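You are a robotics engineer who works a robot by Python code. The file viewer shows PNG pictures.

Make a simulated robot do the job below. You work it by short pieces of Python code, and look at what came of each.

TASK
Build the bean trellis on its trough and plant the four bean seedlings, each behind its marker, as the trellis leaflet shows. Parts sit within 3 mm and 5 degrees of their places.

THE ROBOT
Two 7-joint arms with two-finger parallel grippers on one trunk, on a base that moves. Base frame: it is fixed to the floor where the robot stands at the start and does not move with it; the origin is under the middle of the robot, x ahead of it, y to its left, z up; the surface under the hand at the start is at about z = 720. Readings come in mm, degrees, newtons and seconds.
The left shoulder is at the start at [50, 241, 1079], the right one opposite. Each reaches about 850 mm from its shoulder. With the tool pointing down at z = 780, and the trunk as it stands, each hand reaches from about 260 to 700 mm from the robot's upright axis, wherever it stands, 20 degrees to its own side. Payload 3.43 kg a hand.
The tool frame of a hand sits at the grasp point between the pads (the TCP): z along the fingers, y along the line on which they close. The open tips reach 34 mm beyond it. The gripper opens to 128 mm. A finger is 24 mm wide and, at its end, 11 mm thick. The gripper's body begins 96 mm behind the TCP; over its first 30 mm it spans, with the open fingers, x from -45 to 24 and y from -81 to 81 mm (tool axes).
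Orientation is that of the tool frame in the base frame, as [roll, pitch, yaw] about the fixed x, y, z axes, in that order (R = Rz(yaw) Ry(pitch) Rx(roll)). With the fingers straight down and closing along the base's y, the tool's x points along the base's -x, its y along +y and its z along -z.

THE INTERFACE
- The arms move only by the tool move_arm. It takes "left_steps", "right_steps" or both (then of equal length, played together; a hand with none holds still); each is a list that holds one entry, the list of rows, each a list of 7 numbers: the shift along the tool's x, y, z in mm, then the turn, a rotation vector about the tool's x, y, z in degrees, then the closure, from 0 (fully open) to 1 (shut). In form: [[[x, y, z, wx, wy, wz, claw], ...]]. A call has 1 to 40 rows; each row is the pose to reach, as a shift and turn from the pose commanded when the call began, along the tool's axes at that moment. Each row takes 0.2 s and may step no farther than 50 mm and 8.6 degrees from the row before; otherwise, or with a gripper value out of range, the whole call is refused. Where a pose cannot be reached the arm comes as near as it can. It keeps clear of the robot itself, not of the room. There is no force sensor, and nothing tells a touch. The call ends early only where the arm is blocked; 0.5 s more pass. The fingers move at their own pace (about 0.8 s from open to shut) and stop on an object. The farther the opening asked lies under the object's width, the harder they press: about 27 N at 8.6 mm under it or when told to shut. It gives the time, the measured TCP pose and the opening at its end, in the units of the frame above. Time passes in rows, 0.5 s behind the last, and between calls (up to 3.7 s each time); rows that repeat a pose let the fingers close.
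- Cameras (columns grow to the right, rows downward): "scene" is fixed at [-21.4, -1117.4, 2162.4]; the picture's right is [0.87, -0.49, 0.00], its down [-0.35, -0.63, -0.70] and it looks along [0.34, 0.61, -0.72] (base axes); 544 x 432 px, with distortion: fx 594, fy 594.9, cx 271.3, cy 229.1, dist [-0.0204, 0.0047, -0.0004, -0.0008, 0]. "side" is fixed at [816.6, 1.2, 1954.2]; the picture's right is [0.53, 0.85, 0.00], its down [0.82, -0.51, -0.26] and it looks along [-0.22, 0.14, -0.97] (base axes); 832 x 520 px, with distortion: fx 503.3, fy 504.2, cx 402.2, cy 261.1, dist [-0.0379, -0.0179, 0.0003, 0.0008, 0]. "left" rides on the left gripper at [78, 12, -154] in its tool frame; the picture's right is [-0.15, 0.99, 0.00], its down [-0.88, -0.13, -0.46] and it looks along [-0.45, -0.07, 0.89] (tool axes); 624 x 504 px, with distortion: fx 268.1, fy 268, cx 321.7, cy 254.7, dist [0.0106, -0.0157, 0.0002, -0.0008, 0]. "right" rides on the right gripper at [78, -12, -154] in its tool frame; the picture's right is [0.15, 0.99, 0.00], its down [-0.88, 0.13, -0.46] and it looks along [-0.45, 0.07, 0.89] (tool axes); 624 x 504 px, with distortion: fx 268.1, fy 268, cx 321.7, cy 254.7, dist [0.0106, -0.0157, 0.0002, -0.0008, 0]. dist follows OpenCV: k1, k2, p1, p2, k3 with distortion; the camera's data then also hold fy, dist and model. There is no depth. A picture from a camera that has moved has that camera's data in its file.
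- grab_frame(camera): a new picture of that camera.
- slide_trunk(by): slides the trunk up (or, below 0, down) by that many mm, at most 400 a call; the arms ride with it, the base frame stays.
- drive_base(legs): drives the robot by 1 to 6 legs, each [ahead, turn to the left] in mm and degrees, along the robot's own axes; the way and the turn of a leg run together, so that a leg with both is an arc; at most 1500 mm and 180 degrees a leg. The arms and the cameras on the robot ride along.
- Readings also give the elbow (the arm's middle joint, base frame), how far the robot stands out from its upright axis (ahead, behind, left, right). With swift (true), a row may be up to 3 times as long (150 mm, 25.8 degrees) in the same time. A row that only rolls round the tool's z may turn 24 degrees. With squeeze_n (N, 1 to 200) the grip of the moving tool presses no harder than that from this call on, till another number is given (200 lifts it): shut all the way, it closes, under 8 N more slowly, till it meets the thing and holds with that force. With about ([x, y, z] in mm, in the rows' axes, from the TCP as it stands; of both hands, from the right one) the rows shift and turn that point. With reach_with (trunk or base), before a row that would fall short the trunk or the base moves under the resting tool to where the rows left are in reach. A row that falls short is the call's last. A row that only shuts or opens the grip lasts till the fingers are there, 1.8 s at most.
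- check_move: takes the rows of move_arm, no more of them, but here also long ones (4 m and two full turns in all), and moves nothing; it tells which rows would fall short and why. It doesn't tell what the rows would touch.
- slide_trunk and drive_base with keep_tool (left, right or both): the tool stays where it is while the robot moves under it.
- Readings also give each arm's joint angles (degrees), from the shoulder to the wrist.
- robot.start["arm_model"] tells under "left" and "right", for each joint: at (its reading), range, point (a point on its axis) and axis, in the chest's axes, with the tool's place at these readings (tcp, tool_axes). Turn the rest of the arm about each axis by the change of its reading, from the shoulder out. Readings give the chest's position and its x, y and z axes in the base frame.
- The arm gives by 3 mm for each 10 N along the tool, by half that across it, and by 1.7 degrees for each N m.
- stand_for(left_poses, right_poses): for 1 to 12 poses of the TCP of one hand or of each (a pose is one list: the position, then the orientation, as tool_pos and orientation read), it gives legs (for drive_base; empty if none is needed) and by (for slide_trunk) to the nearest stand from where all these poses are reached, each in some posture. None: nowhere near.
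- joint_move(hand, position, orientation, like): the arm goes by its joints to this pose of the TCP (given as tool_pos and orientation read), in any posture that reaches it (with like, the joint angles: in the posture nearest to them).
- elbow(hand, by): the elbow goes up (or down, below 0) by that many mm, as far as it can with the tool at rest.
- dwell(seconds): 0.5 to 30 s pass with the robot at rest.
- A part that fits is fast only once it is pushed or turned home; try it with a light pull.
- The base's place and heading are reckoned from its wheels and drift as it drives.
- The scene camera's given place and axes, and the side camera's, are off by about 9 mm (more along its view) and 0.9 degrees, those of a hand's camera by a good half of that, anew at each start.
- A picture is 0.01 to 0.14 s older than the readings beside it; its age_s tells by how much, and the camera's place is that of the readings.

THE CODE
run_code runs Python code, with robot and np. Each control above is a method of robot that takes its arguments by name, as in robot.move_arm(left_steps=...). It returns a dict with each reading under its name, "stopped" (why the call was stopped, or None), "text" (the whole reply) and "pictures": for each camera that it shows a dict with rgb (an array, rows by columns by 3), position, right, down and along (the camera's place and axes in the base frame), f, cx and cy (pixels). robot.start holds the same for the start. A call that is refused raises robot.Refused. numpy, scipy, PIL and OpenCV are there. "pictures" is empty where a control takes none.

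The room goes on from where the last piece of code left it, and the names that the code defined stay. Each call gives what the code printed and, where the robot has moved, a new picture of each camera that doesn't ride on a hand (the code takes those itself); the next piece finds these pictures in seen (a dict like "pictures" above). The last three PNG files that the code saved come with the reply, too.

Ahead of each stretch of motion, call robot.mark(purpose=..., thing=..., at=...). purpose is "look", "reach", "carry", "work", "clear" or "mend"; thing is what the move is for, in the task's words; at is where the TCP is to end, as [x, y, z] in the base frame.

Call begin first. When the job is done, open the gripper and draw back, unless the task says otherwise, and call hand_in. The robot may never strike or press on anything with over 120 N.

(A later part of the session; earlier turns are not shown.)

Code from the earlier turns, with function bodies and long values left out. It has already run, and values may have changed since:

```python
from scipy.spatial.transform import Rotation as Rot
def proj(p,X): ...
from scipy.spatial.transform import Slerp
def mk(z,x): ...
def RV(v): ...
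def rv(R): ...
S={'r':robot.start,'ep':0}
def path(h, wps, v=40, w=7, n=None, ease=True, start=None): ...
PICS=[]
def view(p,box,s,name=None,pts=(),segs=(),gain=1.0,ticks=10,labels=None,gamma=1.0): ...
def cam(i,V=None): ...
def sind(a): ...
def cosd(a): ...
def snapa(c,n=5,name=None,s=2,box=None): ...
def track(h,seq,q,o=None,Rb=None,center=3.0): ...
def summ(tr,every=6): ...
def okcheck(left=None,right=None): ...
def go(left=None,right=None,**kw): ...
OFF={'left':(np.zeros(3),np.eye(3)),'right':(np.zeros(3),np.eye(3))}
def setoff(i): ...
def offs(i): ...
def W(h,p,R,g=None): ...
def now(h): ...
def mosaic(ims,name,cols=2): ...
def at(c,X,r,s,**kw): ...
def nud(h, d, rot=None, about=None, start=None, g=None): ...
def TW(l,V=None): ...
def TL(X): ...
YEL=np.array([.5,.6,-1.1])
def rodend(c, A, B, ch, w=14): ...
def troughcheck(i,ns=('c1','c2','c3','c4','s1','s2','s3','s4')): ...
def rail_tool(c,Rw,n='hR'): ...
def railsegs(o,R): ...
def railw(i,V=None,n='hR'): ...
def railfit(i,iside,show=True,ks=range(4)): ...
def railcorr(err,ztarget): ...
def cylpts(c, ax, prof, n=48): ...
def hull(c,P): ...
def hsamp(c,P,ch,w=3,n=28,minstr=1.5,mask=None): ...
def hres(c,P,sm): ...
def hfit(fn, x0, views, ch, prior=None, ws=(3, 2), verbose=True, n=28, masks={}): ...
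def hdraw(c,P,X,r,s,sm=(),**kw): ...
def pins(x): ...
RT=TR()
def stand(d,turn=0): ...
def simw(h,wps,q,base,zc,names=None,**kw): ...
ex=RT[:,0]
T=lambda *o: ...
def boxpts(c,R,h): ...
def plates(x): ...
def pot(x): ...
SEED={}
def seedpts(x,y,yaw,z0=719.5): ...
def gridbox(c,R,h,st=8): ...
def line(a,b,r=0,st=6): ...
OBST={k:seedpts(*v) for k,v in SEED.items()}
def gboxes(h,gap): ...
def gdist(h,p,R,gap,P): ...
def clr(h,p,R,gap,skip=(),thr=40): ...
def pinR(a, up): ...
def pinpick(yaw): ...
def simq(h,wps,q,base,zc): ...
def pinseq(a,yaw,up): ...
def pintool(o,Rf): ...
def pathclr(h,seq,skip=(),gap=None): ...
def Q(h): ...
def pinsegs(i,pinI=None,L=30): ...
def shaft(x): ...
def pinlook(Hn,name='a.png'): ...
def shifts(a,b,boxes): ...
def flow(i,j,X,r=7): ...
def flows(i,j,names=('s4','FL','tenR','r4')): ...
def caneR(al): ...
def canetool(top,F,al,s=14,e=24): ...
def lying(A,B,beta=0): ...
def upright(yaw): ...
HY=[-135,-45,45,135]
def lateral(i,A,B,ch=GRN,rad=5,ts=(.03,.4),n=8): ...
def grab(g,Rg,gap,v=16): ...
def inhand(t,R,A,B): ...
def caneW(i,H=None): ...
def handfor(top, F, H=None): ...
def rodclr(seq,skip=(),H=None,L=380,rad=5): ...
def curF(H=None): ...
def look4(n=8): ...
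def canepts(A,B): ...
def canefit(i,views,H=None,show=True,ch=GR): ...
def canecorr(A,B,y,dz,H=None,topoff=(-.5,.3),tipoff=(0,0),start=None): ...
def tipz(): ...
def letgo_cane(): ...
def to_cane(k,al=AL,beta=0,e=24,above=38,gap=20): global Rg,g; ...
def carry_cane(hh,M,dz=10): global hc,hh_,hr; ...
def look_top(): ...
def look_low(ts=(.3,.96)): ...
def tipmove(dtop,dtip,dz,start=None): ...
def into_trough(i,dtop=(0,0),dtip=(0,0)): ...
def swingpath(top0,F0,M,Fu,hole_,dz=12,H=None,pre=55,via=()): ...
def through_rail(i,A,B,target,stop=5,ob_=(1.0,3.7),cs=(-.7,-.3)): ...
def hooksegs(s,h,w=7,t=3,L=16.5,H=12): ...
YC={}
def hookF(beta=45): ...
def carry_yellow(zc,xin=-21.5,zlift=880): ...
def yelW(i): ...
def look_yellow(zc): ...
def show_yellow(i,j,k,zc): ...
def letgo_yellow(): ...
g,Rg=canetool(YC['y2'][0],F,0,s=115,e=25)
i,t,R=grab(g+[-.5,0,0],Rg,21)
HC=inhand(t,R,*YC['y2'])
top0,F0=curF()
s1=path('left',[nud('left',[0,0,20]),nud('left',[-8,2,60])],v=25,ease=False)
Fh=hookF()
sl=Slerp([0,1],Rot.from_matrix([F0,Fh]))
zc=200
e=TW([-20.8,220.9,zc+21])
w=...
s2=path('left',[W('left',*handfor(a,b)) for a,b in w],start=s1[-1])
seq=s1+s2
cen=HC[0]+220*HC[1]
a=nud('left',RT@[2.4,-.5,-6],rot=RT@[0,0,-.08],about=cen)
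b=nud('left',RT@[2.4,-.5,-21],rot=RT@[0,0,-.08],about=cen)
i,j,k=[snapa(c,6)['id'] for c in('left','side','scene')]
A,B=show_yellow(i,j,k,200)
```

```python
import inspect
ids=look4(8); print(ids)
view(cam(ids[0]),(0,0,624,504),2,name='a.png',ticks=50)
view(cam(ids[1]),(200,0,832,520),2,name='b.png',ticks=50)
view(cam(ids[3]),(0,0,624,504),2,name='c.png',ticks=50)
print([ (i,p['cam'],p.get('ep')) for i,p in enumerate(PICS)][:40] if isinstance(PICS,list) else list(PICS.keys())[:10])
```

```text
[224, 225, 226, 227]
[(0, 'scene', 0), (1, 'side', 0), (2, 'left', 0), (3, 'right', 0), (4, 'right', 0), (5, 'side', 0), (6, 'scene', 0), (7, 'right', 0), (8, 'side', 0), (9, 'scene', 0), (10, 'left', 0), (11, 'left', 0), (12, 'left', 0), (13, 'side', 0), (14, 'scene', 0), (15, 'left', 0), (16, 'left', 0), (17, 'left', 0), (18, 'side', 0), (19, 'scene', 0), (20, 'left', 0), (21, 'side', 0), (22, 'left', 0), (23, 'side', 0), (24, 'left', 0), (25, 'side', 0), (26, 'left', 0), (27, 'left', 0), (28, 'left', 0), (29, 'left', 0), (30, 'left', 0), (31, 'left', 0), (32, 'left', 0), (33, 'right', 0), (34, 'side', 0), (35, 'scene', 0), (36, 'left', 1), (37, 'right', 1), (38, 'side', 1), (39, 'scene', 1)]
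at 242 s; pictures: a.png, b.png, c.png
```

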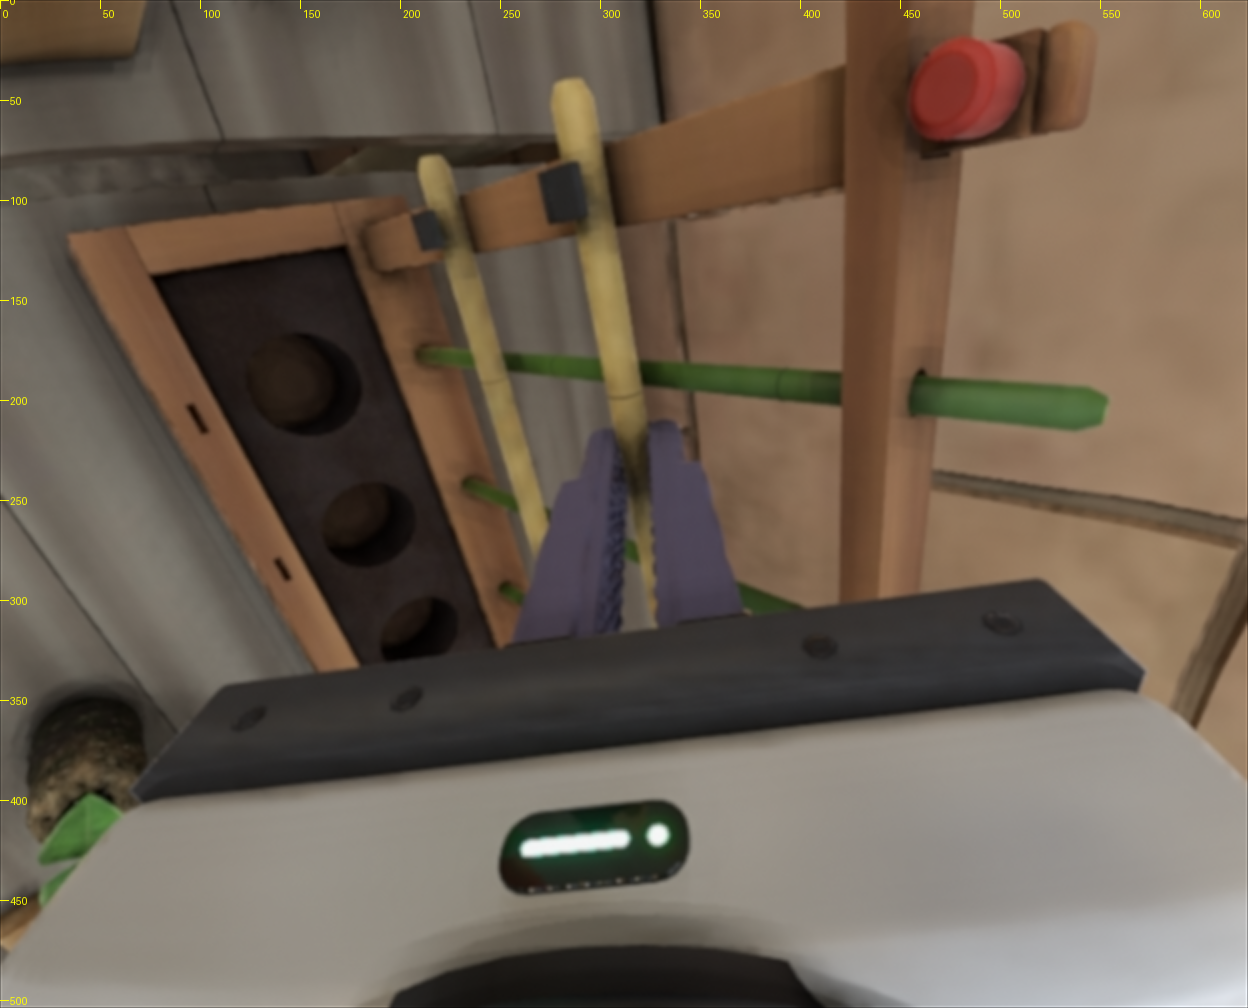

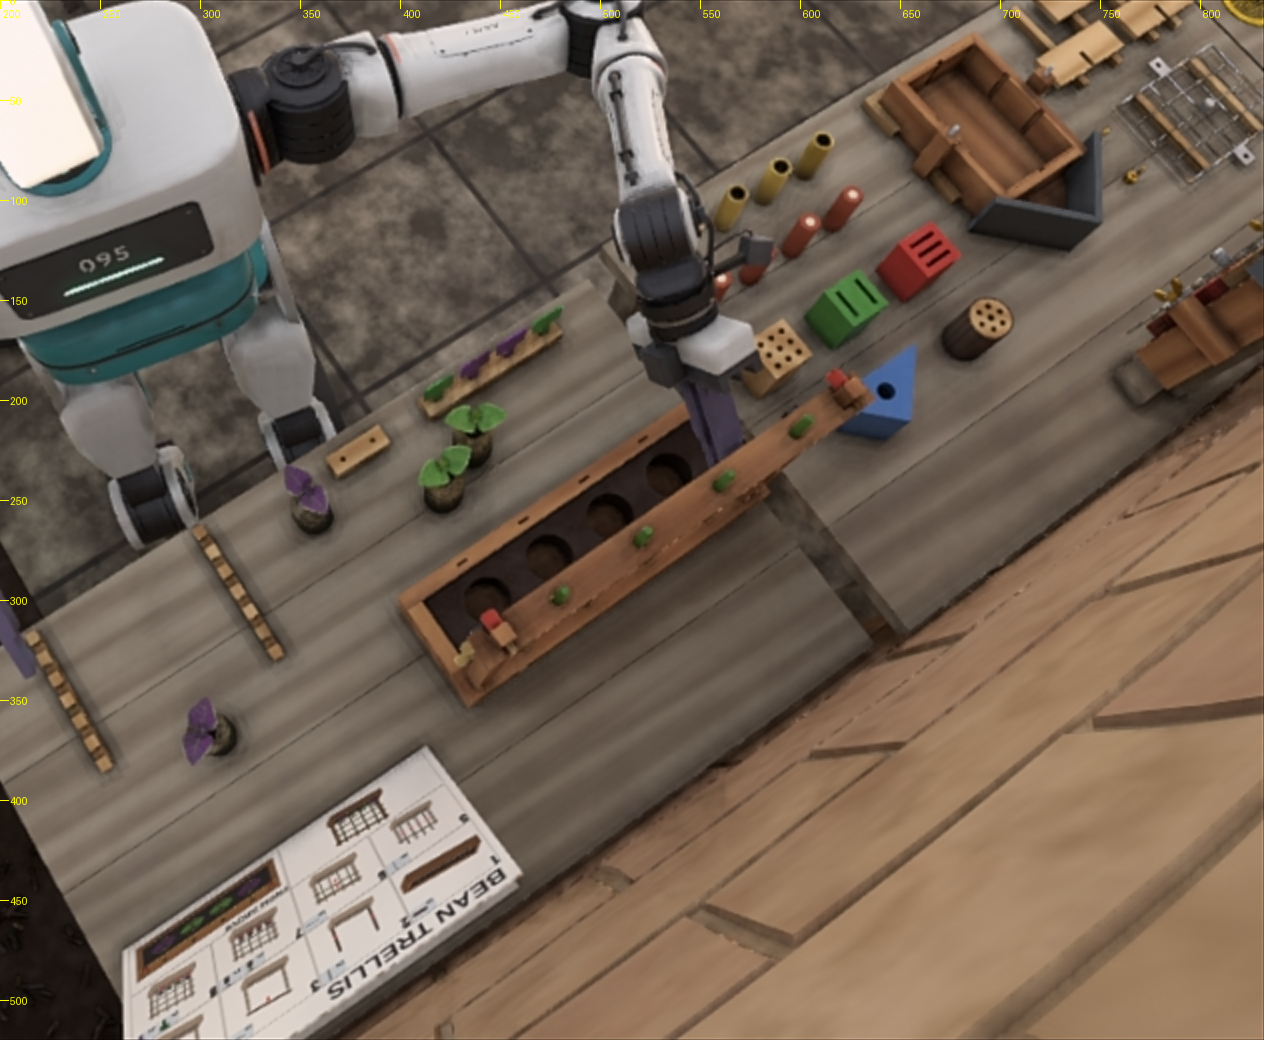

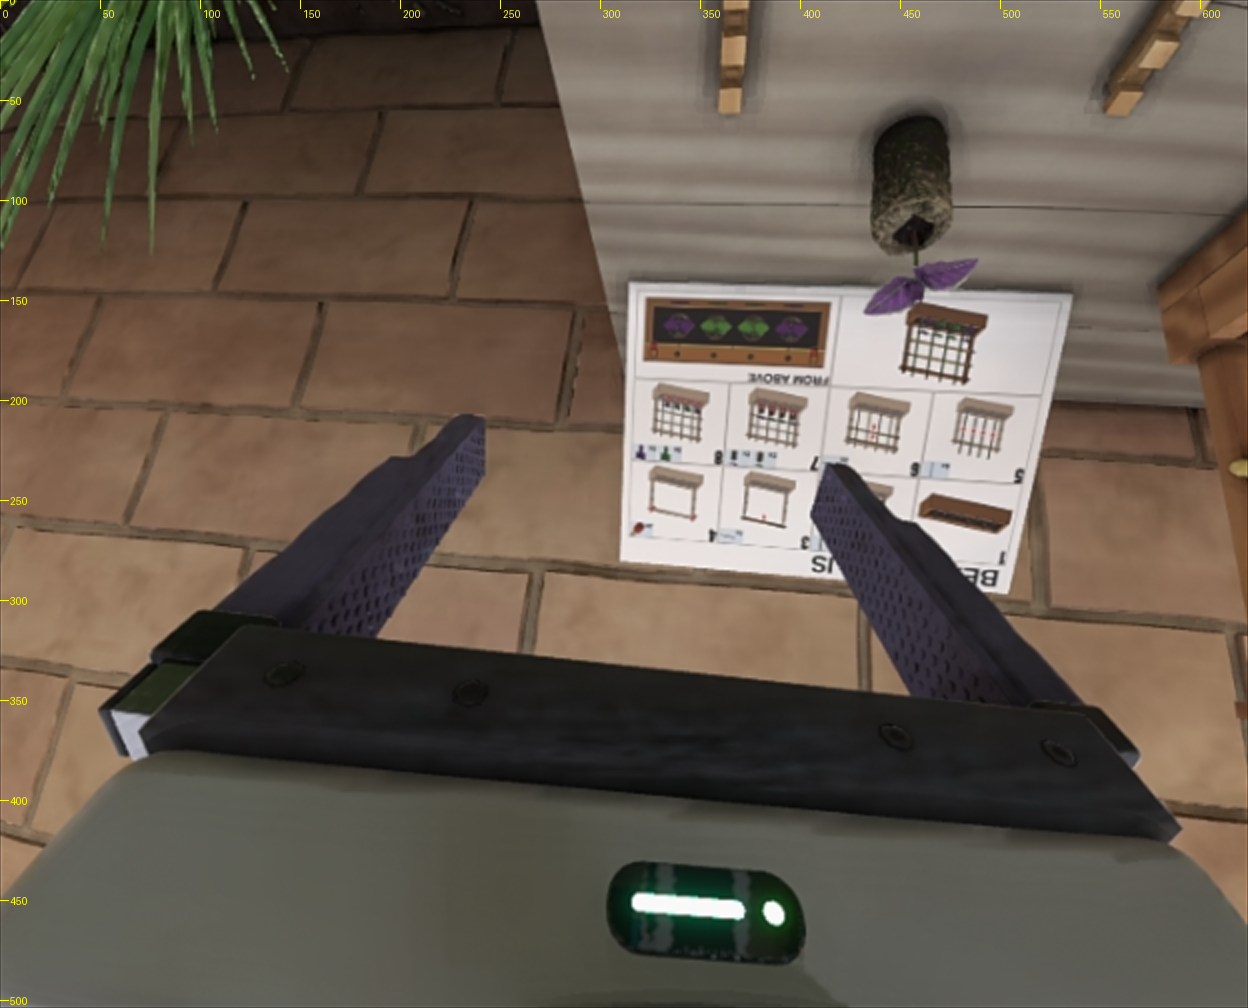

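```python
def circ(c,r,n=48):
    a=np.linspace(0,2*np.pi,n+1); return np.array(c)+r*np.c_[np.cos(a),np.sin(a),0*a]
ims=[]
for i in (224,206,77):
    c=cam(i); segs=[circ(TW([-66,y,0]),27.5) for y in HY]+[{'s':circ(TW([-66,y,-50]),27.5),'c':(255,0,0,150)} for y in HY]
    print(i,PICS[i]['ep'],c['position'])
    ims.append(at(c,TW([-66,90,0]),110,4,segs=segs,gamma=.6))
mosaic(ims,'a.png',2)
```

```text
224 4 [ 590.47  508.37 1140.86]
206 4 [ 589.74  487.66 1073.13]
77 3 [ 562.15  369.46 1204.03]
at 242 s; pictures: a.png
```

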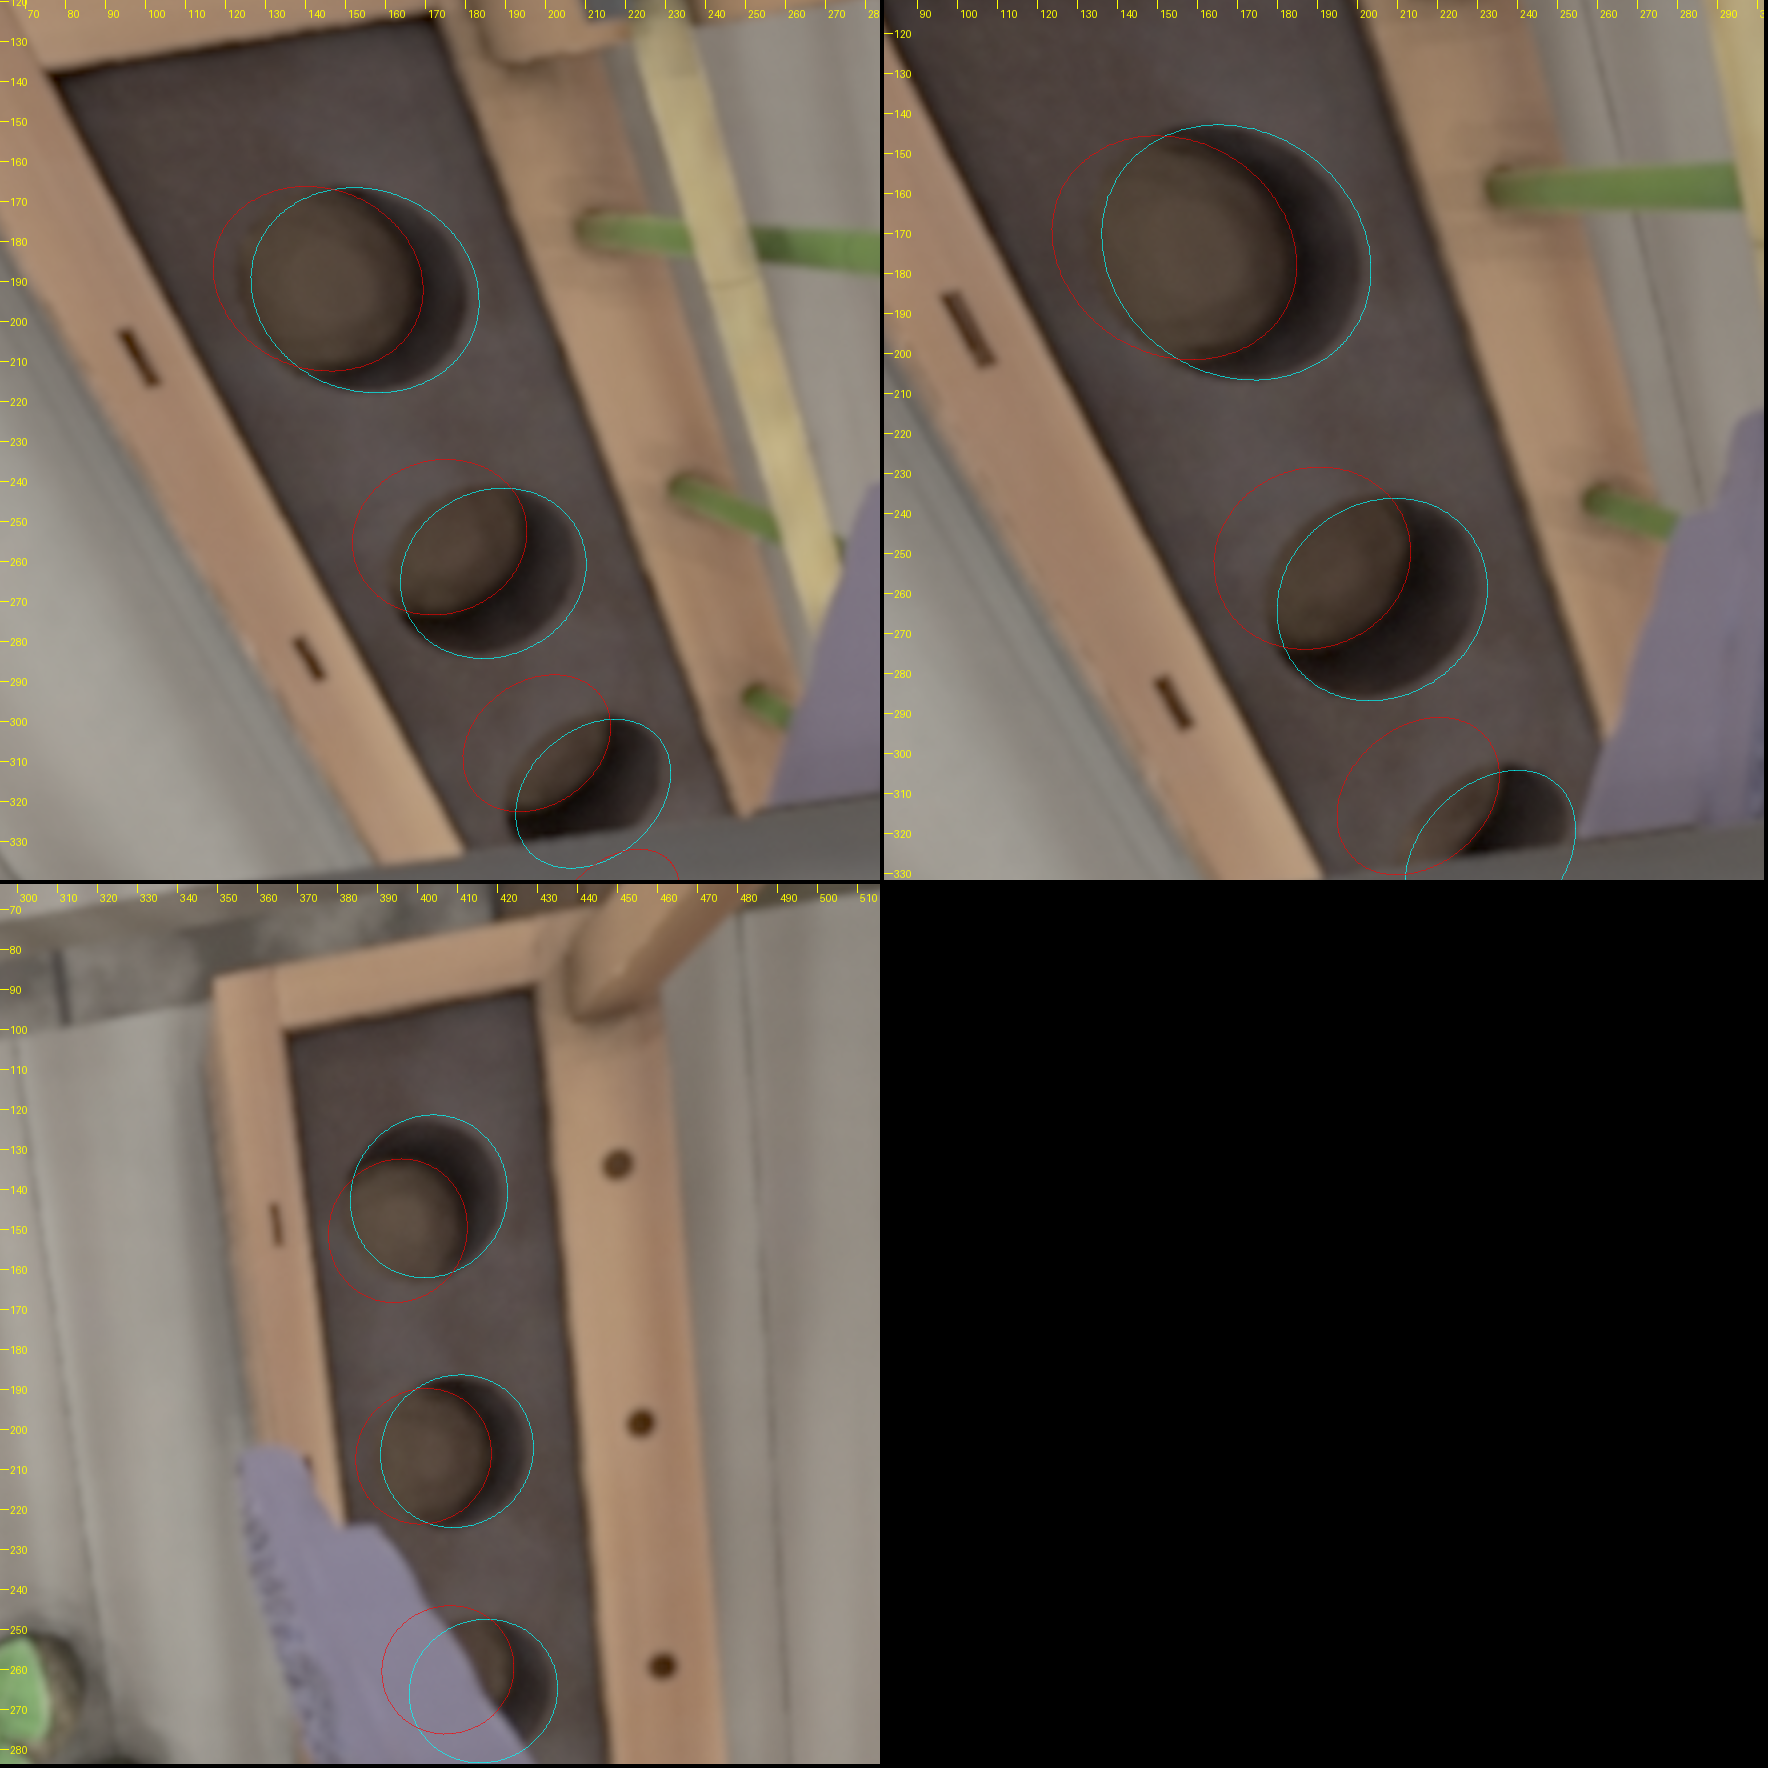

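```python
def holes(x): return [circ(TW([x[0],y+x[3],x[1]]),x[2])[:-1] for y in HY]
for i in (224,206,77): troughcheck(i,('s1','s2','s3','s4'))
x,sm=hfit(holes,[-66,-4,27,0],[(cam(224),[2,3]),(cam(206),[2,3]),(cam(77),[2,3]),(cam(225),[0,1,2,3])],np.array([.3,.0,-1.3]),n=40)
print(x)
x,sm=hfit(holes,[-66,-4,27,0],[(cam(224),[2,3]),(cam(206),[2,3]),(cam(77),[2,3])],np.array([.3,.0,-1.3]),n=40)
print(x); HX=x
ims=[]
for i in (224,206,77):
    c=cam(i); ims.append(hdraw(c,holes(x),TW([-66,90,0]),80,5,sm=np.concatenate([s for cc,k,s in sm if cc['id']==i]),gamma=.5,segs=[{'s':circ(TW([x[0],y,-50]),x[2]),'c':(255,0,0,150)} for y in HY]))
mosaic(ims,'a.png',2)
print([ (i,PICS[i]['cam']) for i in range(40,228) if PICS[i]['cam']=='left' and proj(cam(i),TW([-66,0,0]))[0]>0 and proj(cam(i),TW([-66,0,0]))[0]<624 and 0<proj(cam(i),TW([-66,0,0]))[1]<320])
```

```text
trough {'s3': [-0.4, 0.7], 's4': [-0.5, 0.5]}
trough {'s2': [14.0, -2.8], 's3': [0.3, 0.2], 's4': [0.1, 0.0]}
trough {'s4': [0.1, -0.2]}
  view 224 2 40 mean -0.08 sd 0.28
  view 224 3 39 mean 0.07 sd 0.53
  view 206 2 40 mean -0.03 sd 0.50
  view 206 3 40 mean 0.24 sd 0.39
  view 77 2 40 mean -0.07 sd 0.29
  view 77 3 40 mean -0.01 sd 0.32
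  view 225 0 33 mean -0.11 sd 0.55
  view 225 1 33 mean -0.06 sd 0.47
  view 225 2 34 mean -0.10 sd 0.43
  view 225 3 33 mean -0.07 sd 0.38
[-67.15  -6.16  27.9    0.22]
  view 224 2 40 mean -0.09 sd 0.28
  view 224 3 38 mean 0.03 sd 0.50
  view 206 2 40 mean -0.05 sd 0.49
  view 206 3 40 mean 0.21 sd 0.38
  view 77 2 40 mean -0.04 sd 0.26
  view 77 3 40 mean -0.02 sd 0.33
[-67.2   -5.93  27.9    0.29]
[(45, 'left'), (56, 'left'), (59, 'left'), (61, 'left'), (64, 'left'), (67, 'left'), (70, 'left'), (73, 'left'), (74, 'left'), (77, 'left'), (206, 'left'), (210, 'left'), (213, 'left'), (218, 'left'), (221, 'left'), (224, 'left')]
at 242 s; pictures: a.png
```

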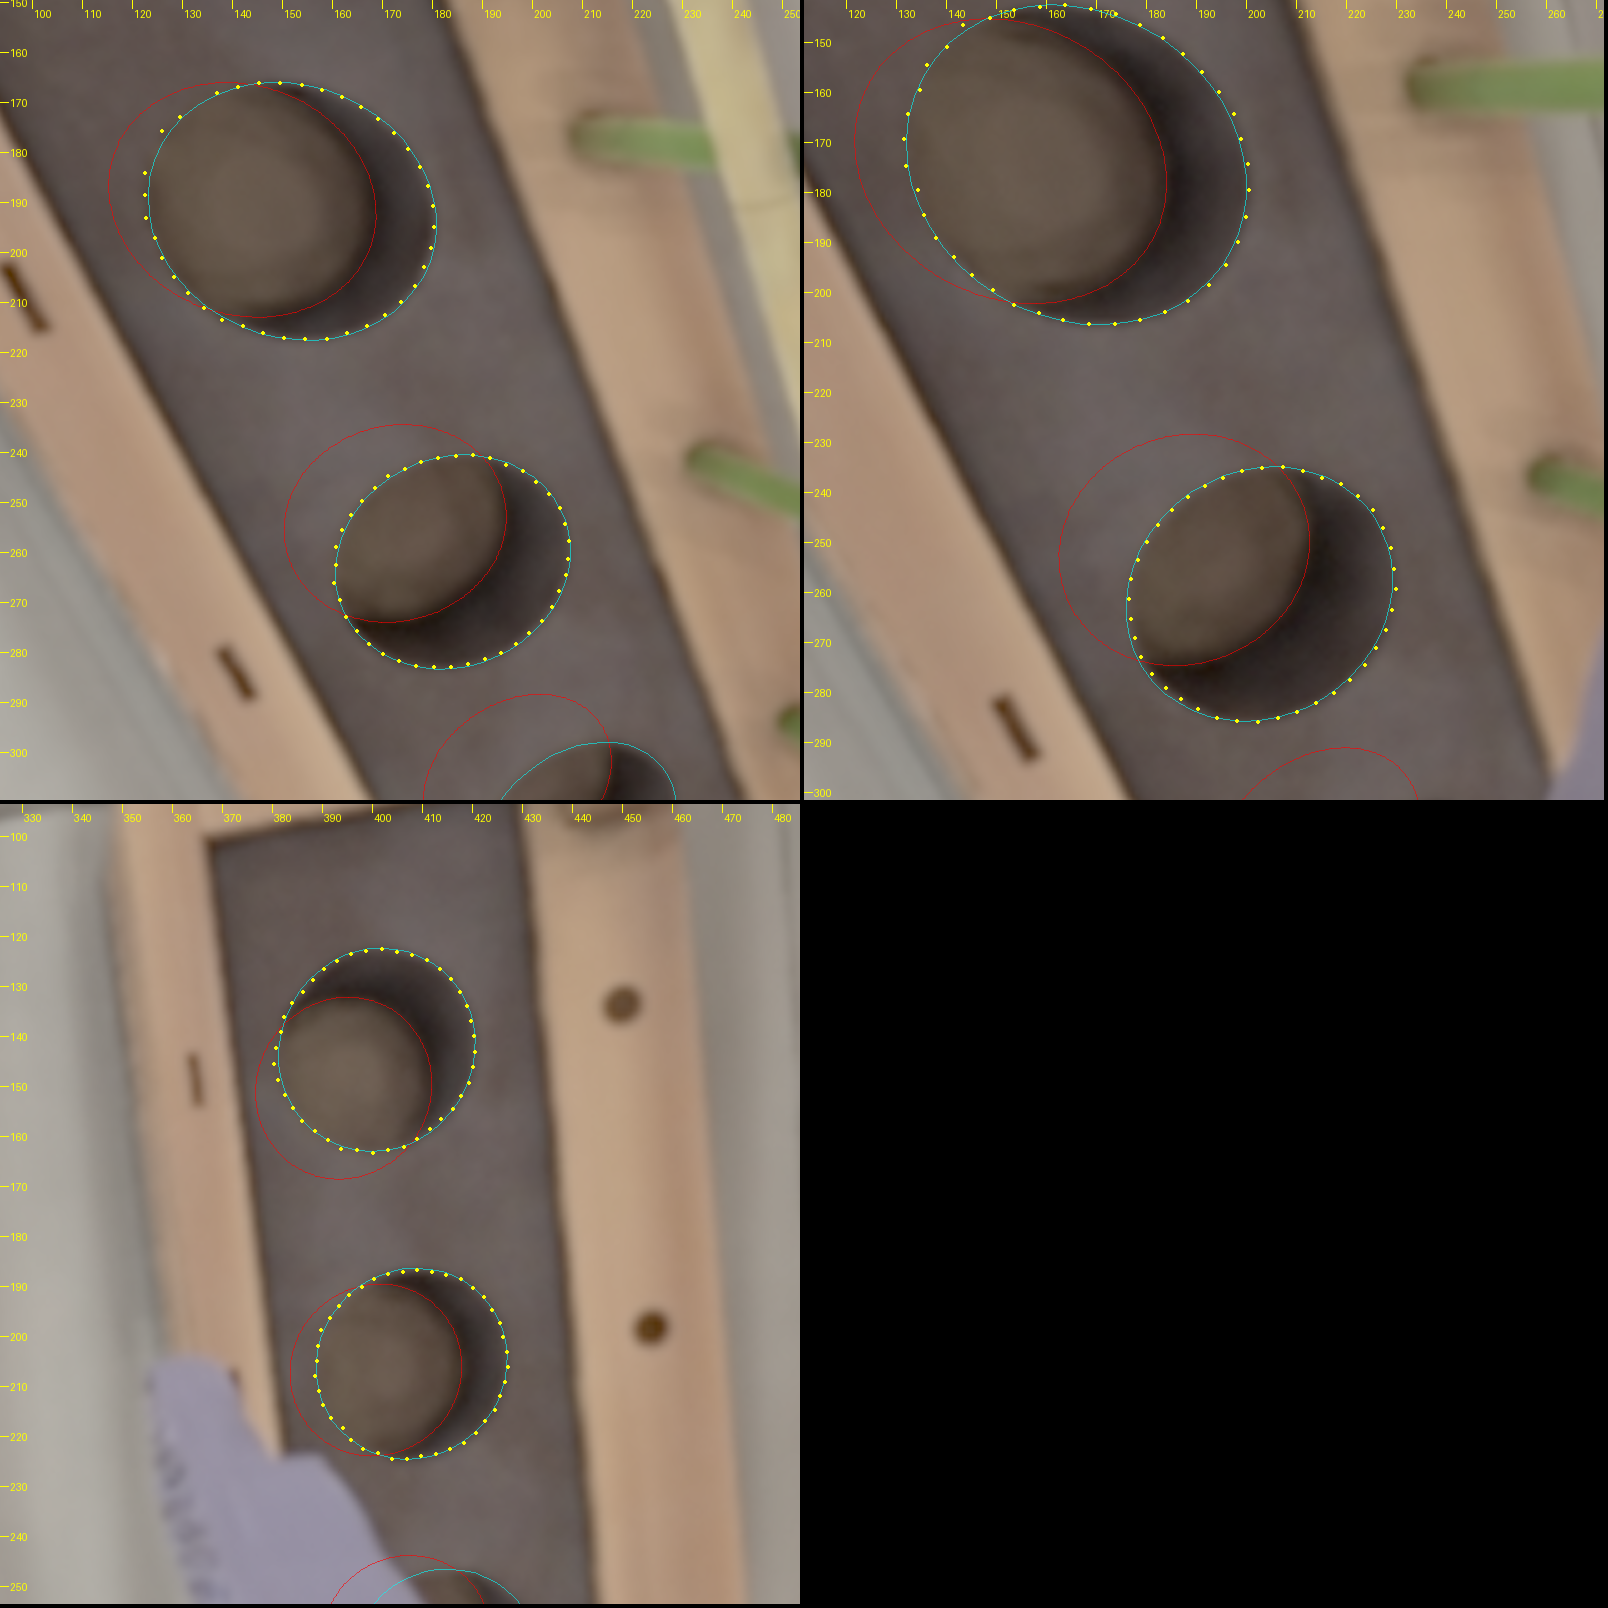

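```python
ims=[]
for n,iis in (('G2',(81,82,100,225)),('G1',(81,82,100,225)),('P1',(118,144,214,225)),('P2',(4,180,227,225))):
    x,y,yaw=SEED[n]
    for i in iis:
        c=cam(i); X=np.array([x,y,790.]); d=(X-c['position'])@c['along']; r=85*c['f']/d
        ims.append(hdraw(c,pot([x,y,23,23,77]),X,r,225/r,gamma=.7,ticks=0,segs=[np.array([[x+38*s*cosd(yaw),y+38*s*sind(yaw),838] for s in(-1,1)])]))
mosaic(ims,'a.png',4)
```

```text
at 242 s; pictures: a.png
```

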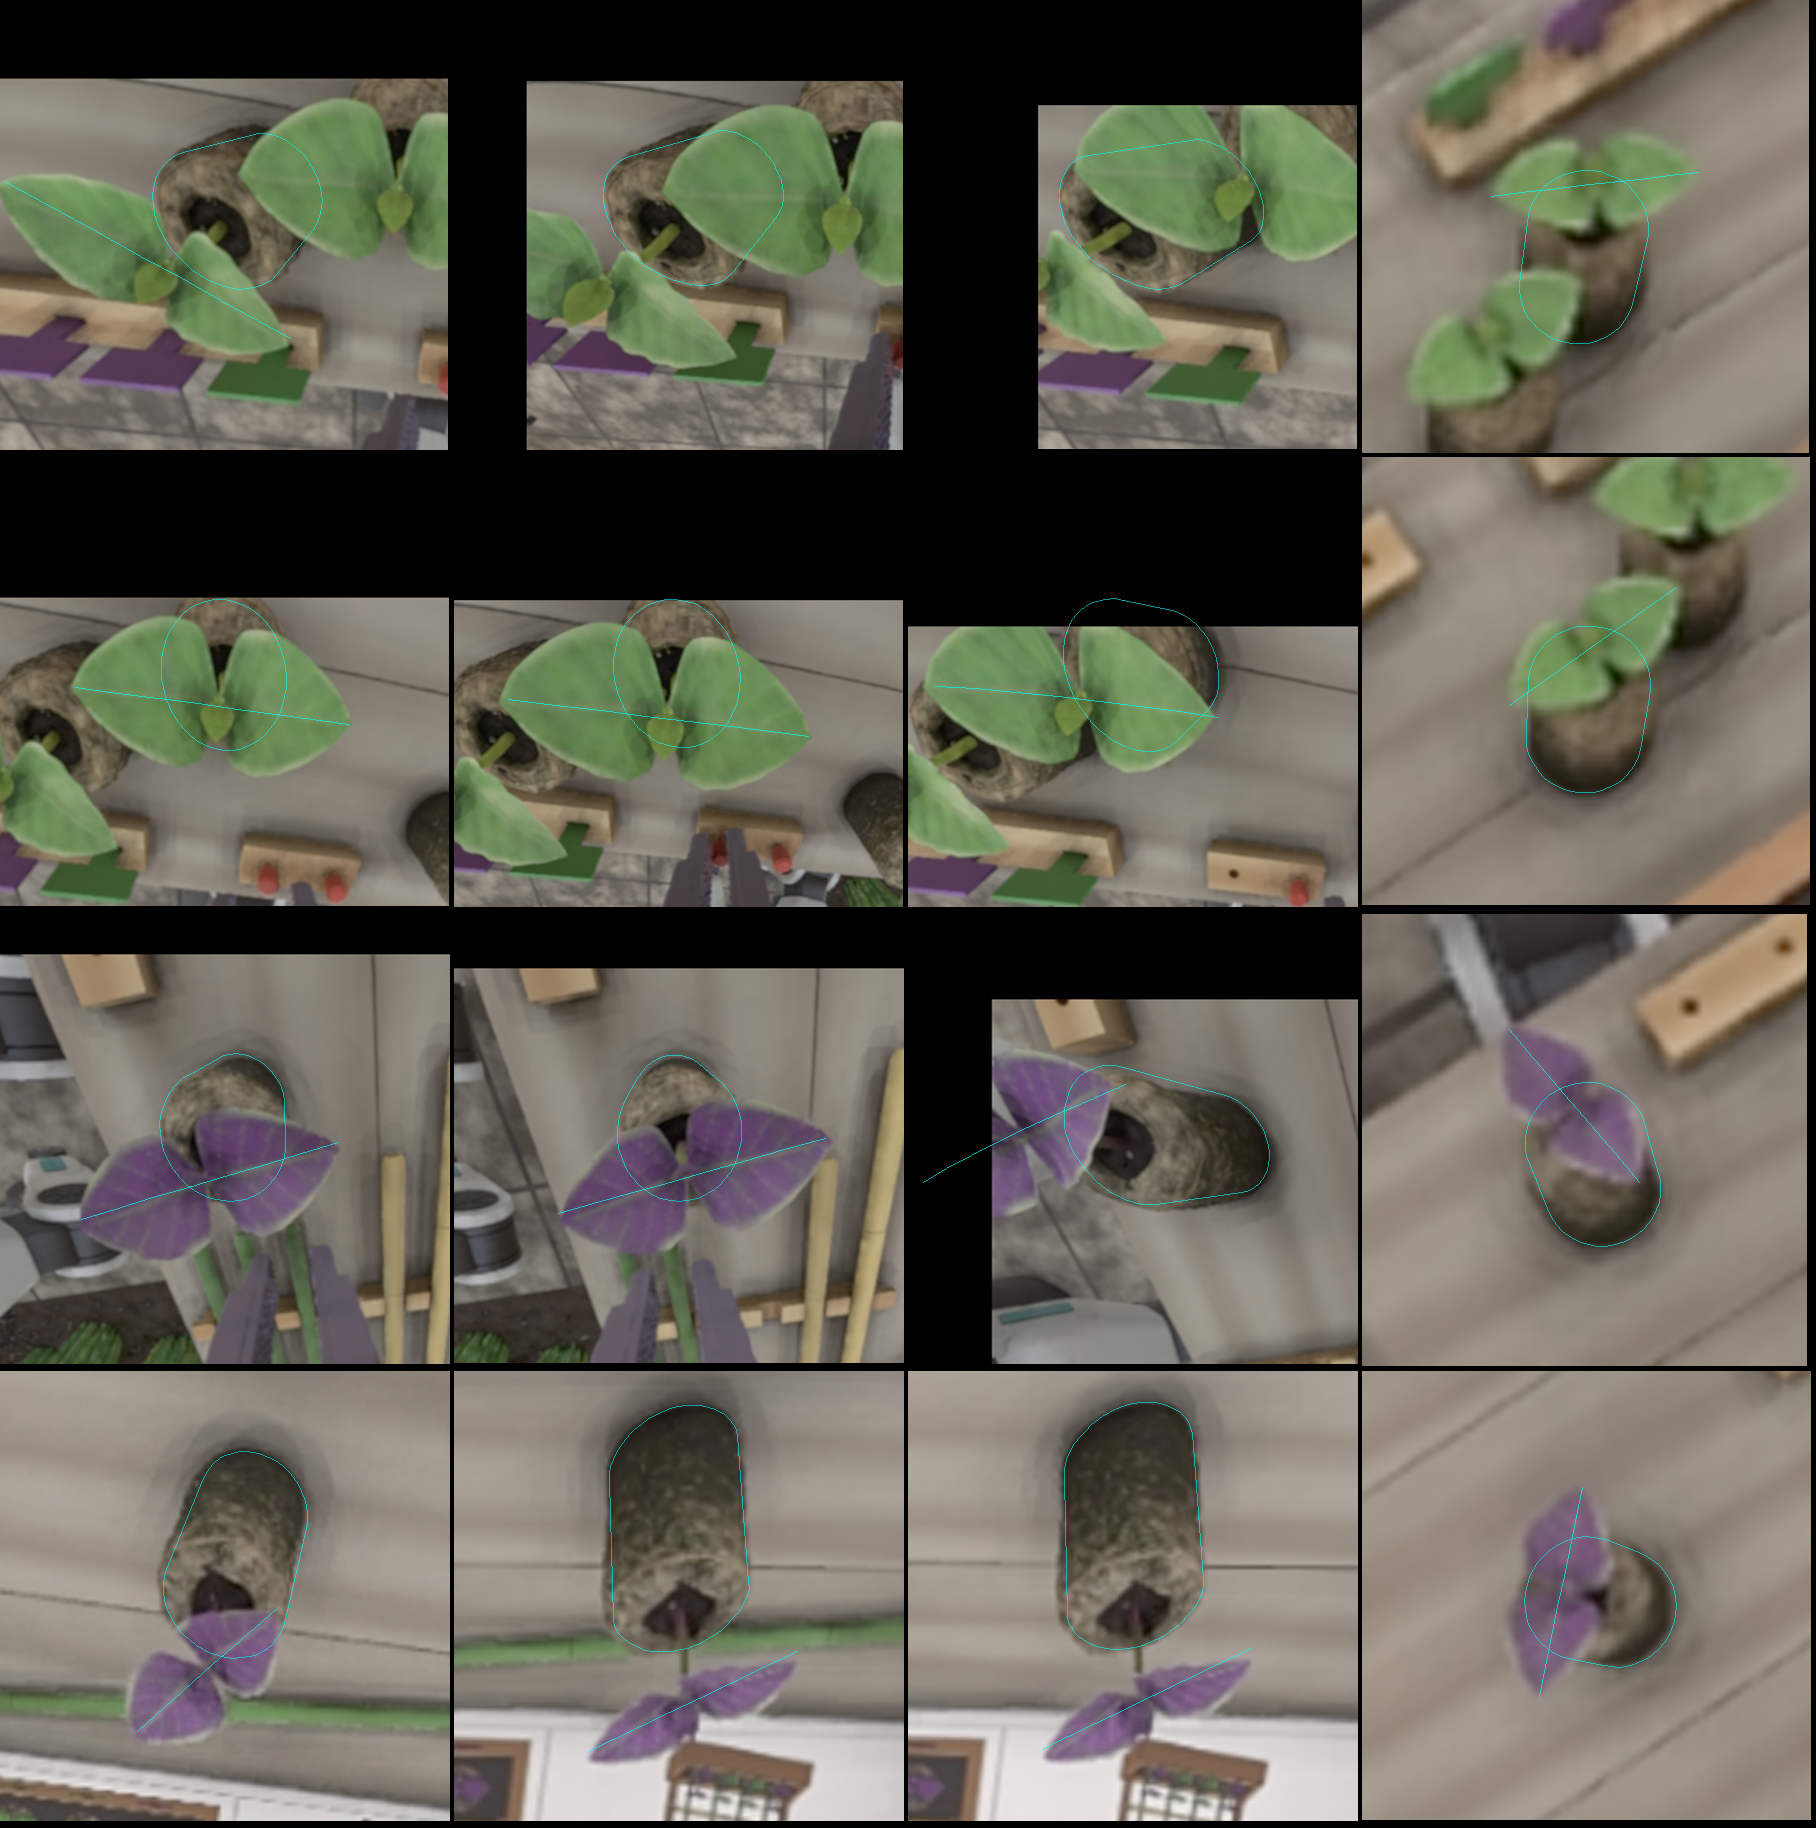

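```python
def pot2(x): return [cylpts([x[0],x[1],719.5],[0,0,1],[(0,x[2]-2),(3,x[2]),(x[4]-4,x[3]),(x[4],x[3]-4)])]
x,sm=hfit(pot2,[638.4,-159.3,24,24,77],[(cam(i),[0]) for i in (4,33,180,227,225)],-np.array([0,.2,.8]),n=48); print('P2',x)
ims=[]
for i in (4,33,227):
    c=cam(i); X=np.array([x[0],x[1],780.]); d=(X-c['position'])@c['along']; r=70*c['f']/d
    ims.append(hdraw(c,pot2(x),X,r,300/r,gamma=.7,ticks=5,sm=np.concatenate([s for cc,k,s in sm if cc['id']==i])))
x,sm=hfit(pot2,[464.3,79,24,24,77],[(cam(i),[0]) for i in (118,144,164,214,225)],-np.array([0,.2,.8]),prior=[5,5,1,1,1],n=48); print('P1',x)
for i in (118,164,214):
    c=cam(i); X=np.array([x[0],x[1],780.]); d=(X-c['position'])@c['along']; r=70*c['f']/d
    ims.append(hdraw(c,pot2(x),X,r,300/r,gamma=.7,ticks=10,sm=np.concatenate([s for cc,k,s in sm if cc['id']==i])))
mosaic(ims,'a.png',3)
print(S['r']["left joints allow a turn about the tool's z of"], S['r']["right joints allow a turn about the tool's z of"], Q('left'),Q('right'))
```

```text
view 4 0 43 mean -0.08 sd 0.77
  view 33 0 45 mean -0.04 sd 0.47
  view 180 0 45 mean 0.17 sd 0.60
  view 227 0 48 mean 0.02 sd 0.58
  view 225 0 39 mean 0.14 sd 0.75
P2 [ 637.47 -160.71   23.38   24.92   77.66]
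  view 118 0 17 mean -0.29 sd 0.70
  view 144 0 14 mean -0.49 sd 1.12
  view 164 0 23 mean 0.41 sd 0.90
  view 214 0 16 mean -0.02 sd 0.98
  view 225 0 41 mean 0.03 sd 0.73
P1 [463.96  78.26  23.99  24.24  75.96]
[110.0, -220.0] [290.0, -50.0] [ 97.8  88.  -80.6 109.7  70.3 -68.8 -53.6] [ 111.9   74.4  -85.1  137.5 -108.1   80.9 -116.9]
at 242 s; pictures: a.png
```

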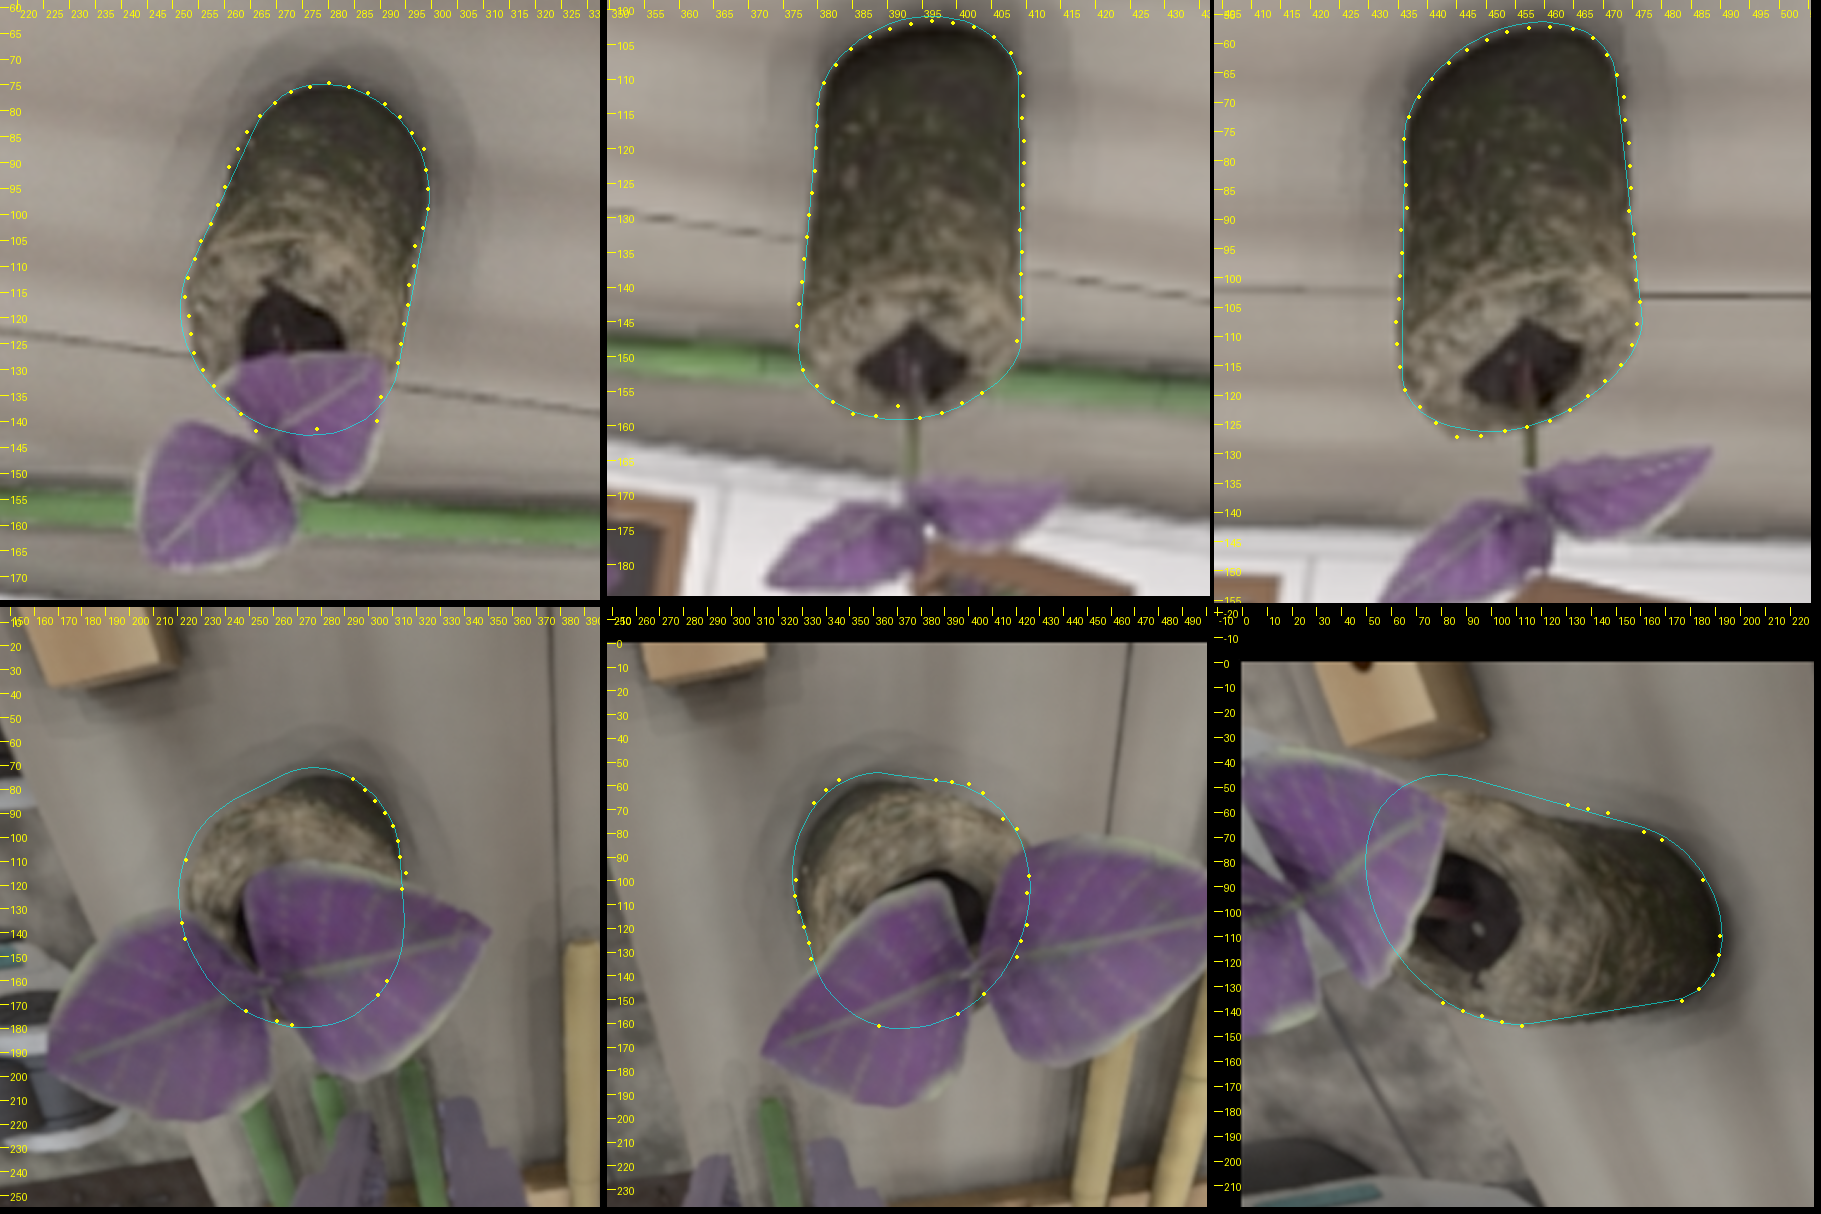

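```python
SEED['P2'][:2]=[637.5,-160.6]; SEED['P1'][:2]=[464.0,78.3]
OBST['yu']=line(TW([-17.8,220,200]),TW([-17.8,-220,200]),6)
def RS(h,e,top=1): 
    z=np.array([cosd(e)*cosd(h),cosd(e)*sind(h),-sind(e)]); return mk(z,top*np.array([0,0,1.]))
ZC=66.; DT=22.
def spick(n,h,e,top=1):
    R=RS(h,e,top); return np.array([*SEED[n][:2],719.5+ZC])-DT*R[:,2],R
def splace(k,h,e,top=1):
    R=RS(h,e,top); return TW([-67,HY[k],-50+ZC])-DT*R[:,2],R
def dyaw(n,alt=0): return (92.36-SEED[n][2]+90)%180-90+180*alt
up=np.array([0,0,1.])
def seedwps(n,k,hp,e,top=1,alt=0):
    p,R=spick(n,hp,e,top); q,Rq=splace(k,hp+dyaw(n,alt),e,top)
    return [(p-70*R[:,2]+25*up,R),(p,R),(p+100*up,R),(q+70*up,Rq),(q,Rq),(q-70*Rq[:,2],Rq)]
print({n:dyaw(n) for n in SEED})
p0,R0=now('left'); q0=Q('left')
for top in(1,-1):
  for d in(0,-70):
    for zc in(1092,1160,1220):
        base=stand(d); wps=[(p0-50*R0[:,2],R0)]
        r=simq('left',wps,q0,base,zc); out=[]
        for n,k,hp in(('G2',2,-25),('G1',1,-5),('P1',3,-60)):
            r=simq('left',seedwps(n,k,hp,45,top),r[-1],base,zc); out.append('%s err %.0f marg %.0f q6 %.0f trav %.0f q2 %.0f'%(n,*r[:5]))
        print(top,d,zc,' | '.join(out))
```

```text
{'G2': np.float64(27.708034227823987), 'G1': np.float64(-1.8090354870170415), 'P1': np.float64(84.33409726133482), 'P2': np.float64(-46.37681494712008)}
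1 0 1092 G2 err 50 marg 2 q6 6 trav 362 q2 145 | G1 err 97 marg 2 q6 49 trav 194 q2 98 | P1 err 53 marg 2 q6 23 trav 216 q2 99
1 0 1160 G2 err 31 marg 2 q6 11 trav 318 q2 130 | G1 err 77 marg 2 q6 46 trav 128 q2 92 | P1 err 31 marg 2 q6 19 trav 147 q2 95
1 0 1220 G2 err 6 marg 2 q6 25 trav 174 q2 111 | G1 err 30 marg 2 q6 45 trav 110 q2 86 | P1 err 2 marg 2 q6 31 trav 99 q2 88
1 -70 1092 G2 err 24 marg 2 q6 30 trav 199 q2 114 | G1 err 47 marg 2 q6 45 trav 135 q2 84 | P1 err 6 marg 2 q6 33 trav 118 q2 85
1 -70 1160 G2 err 7 marg 2 q6 24 trav 116 q2 107 | G1 err 27 marg 2 q6 50 trav 90 q2 81 | P1 err 0 marg 5 q6 32 trav 98 q2 82
1 -70 1220 G2 err 0 marg 8 q6 27 trav 129 q2 100 | G1 err 0 marg 4 q6 44 trav 107 q2 76 | P1 err 0 marg 12 q6 26 trav 99 q2 78
-1 0 1092 G2 err 50 marg 2 q6 43 trav 175 q2 141 | G1 err 97 marg 2 q6 49 trav 182 q2 99 | P1 err 50 marg 2 q6 23 trav 239 q2 99
-1 0 1160 G2 err 31 marg 2 q6 23 trav 292 q2 143 | G1 err 77 marg 2 q6 46 trav 128 q2 92 | P1 err 31 marg 2 q6 19 trav 147 q2 95
-1 0 1220 G2 err 6 marg 2 q6 22 trav 219 q2 117 | G1 err 30 marg 2 q6 44 trav 92 q2 86 | P1 err 2 marg 2 q6 30 trav 102 q2 88
-1 -70 1092 G2 err 24 marg 2 q6 34 trav 173 q2 115 | G1 err 47 marg 2 q6 42 trav 144 q2 85 | P1 err 6 marg 2 q6 32 trav 123 q2 85
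-1 -70 1160 G2 err 7 marg 2 q6 26 trav 171 q2 107 | G1 err 27 marg 2 q6 50 trav 90 q2 81 | P1 err 0 marg 5 q6 40 trav 107 q2 80
-1 -70 1220 G2 err 0 marg 8 q6 28 trav 164 q2 99 | G1 err 0 marg 4 q6 47 trav 107 q2 75 | P1 err 0 marg 12 q6 34 trav 111 q2 75
at 242 s; pictures: none, as the robot has not moved
```

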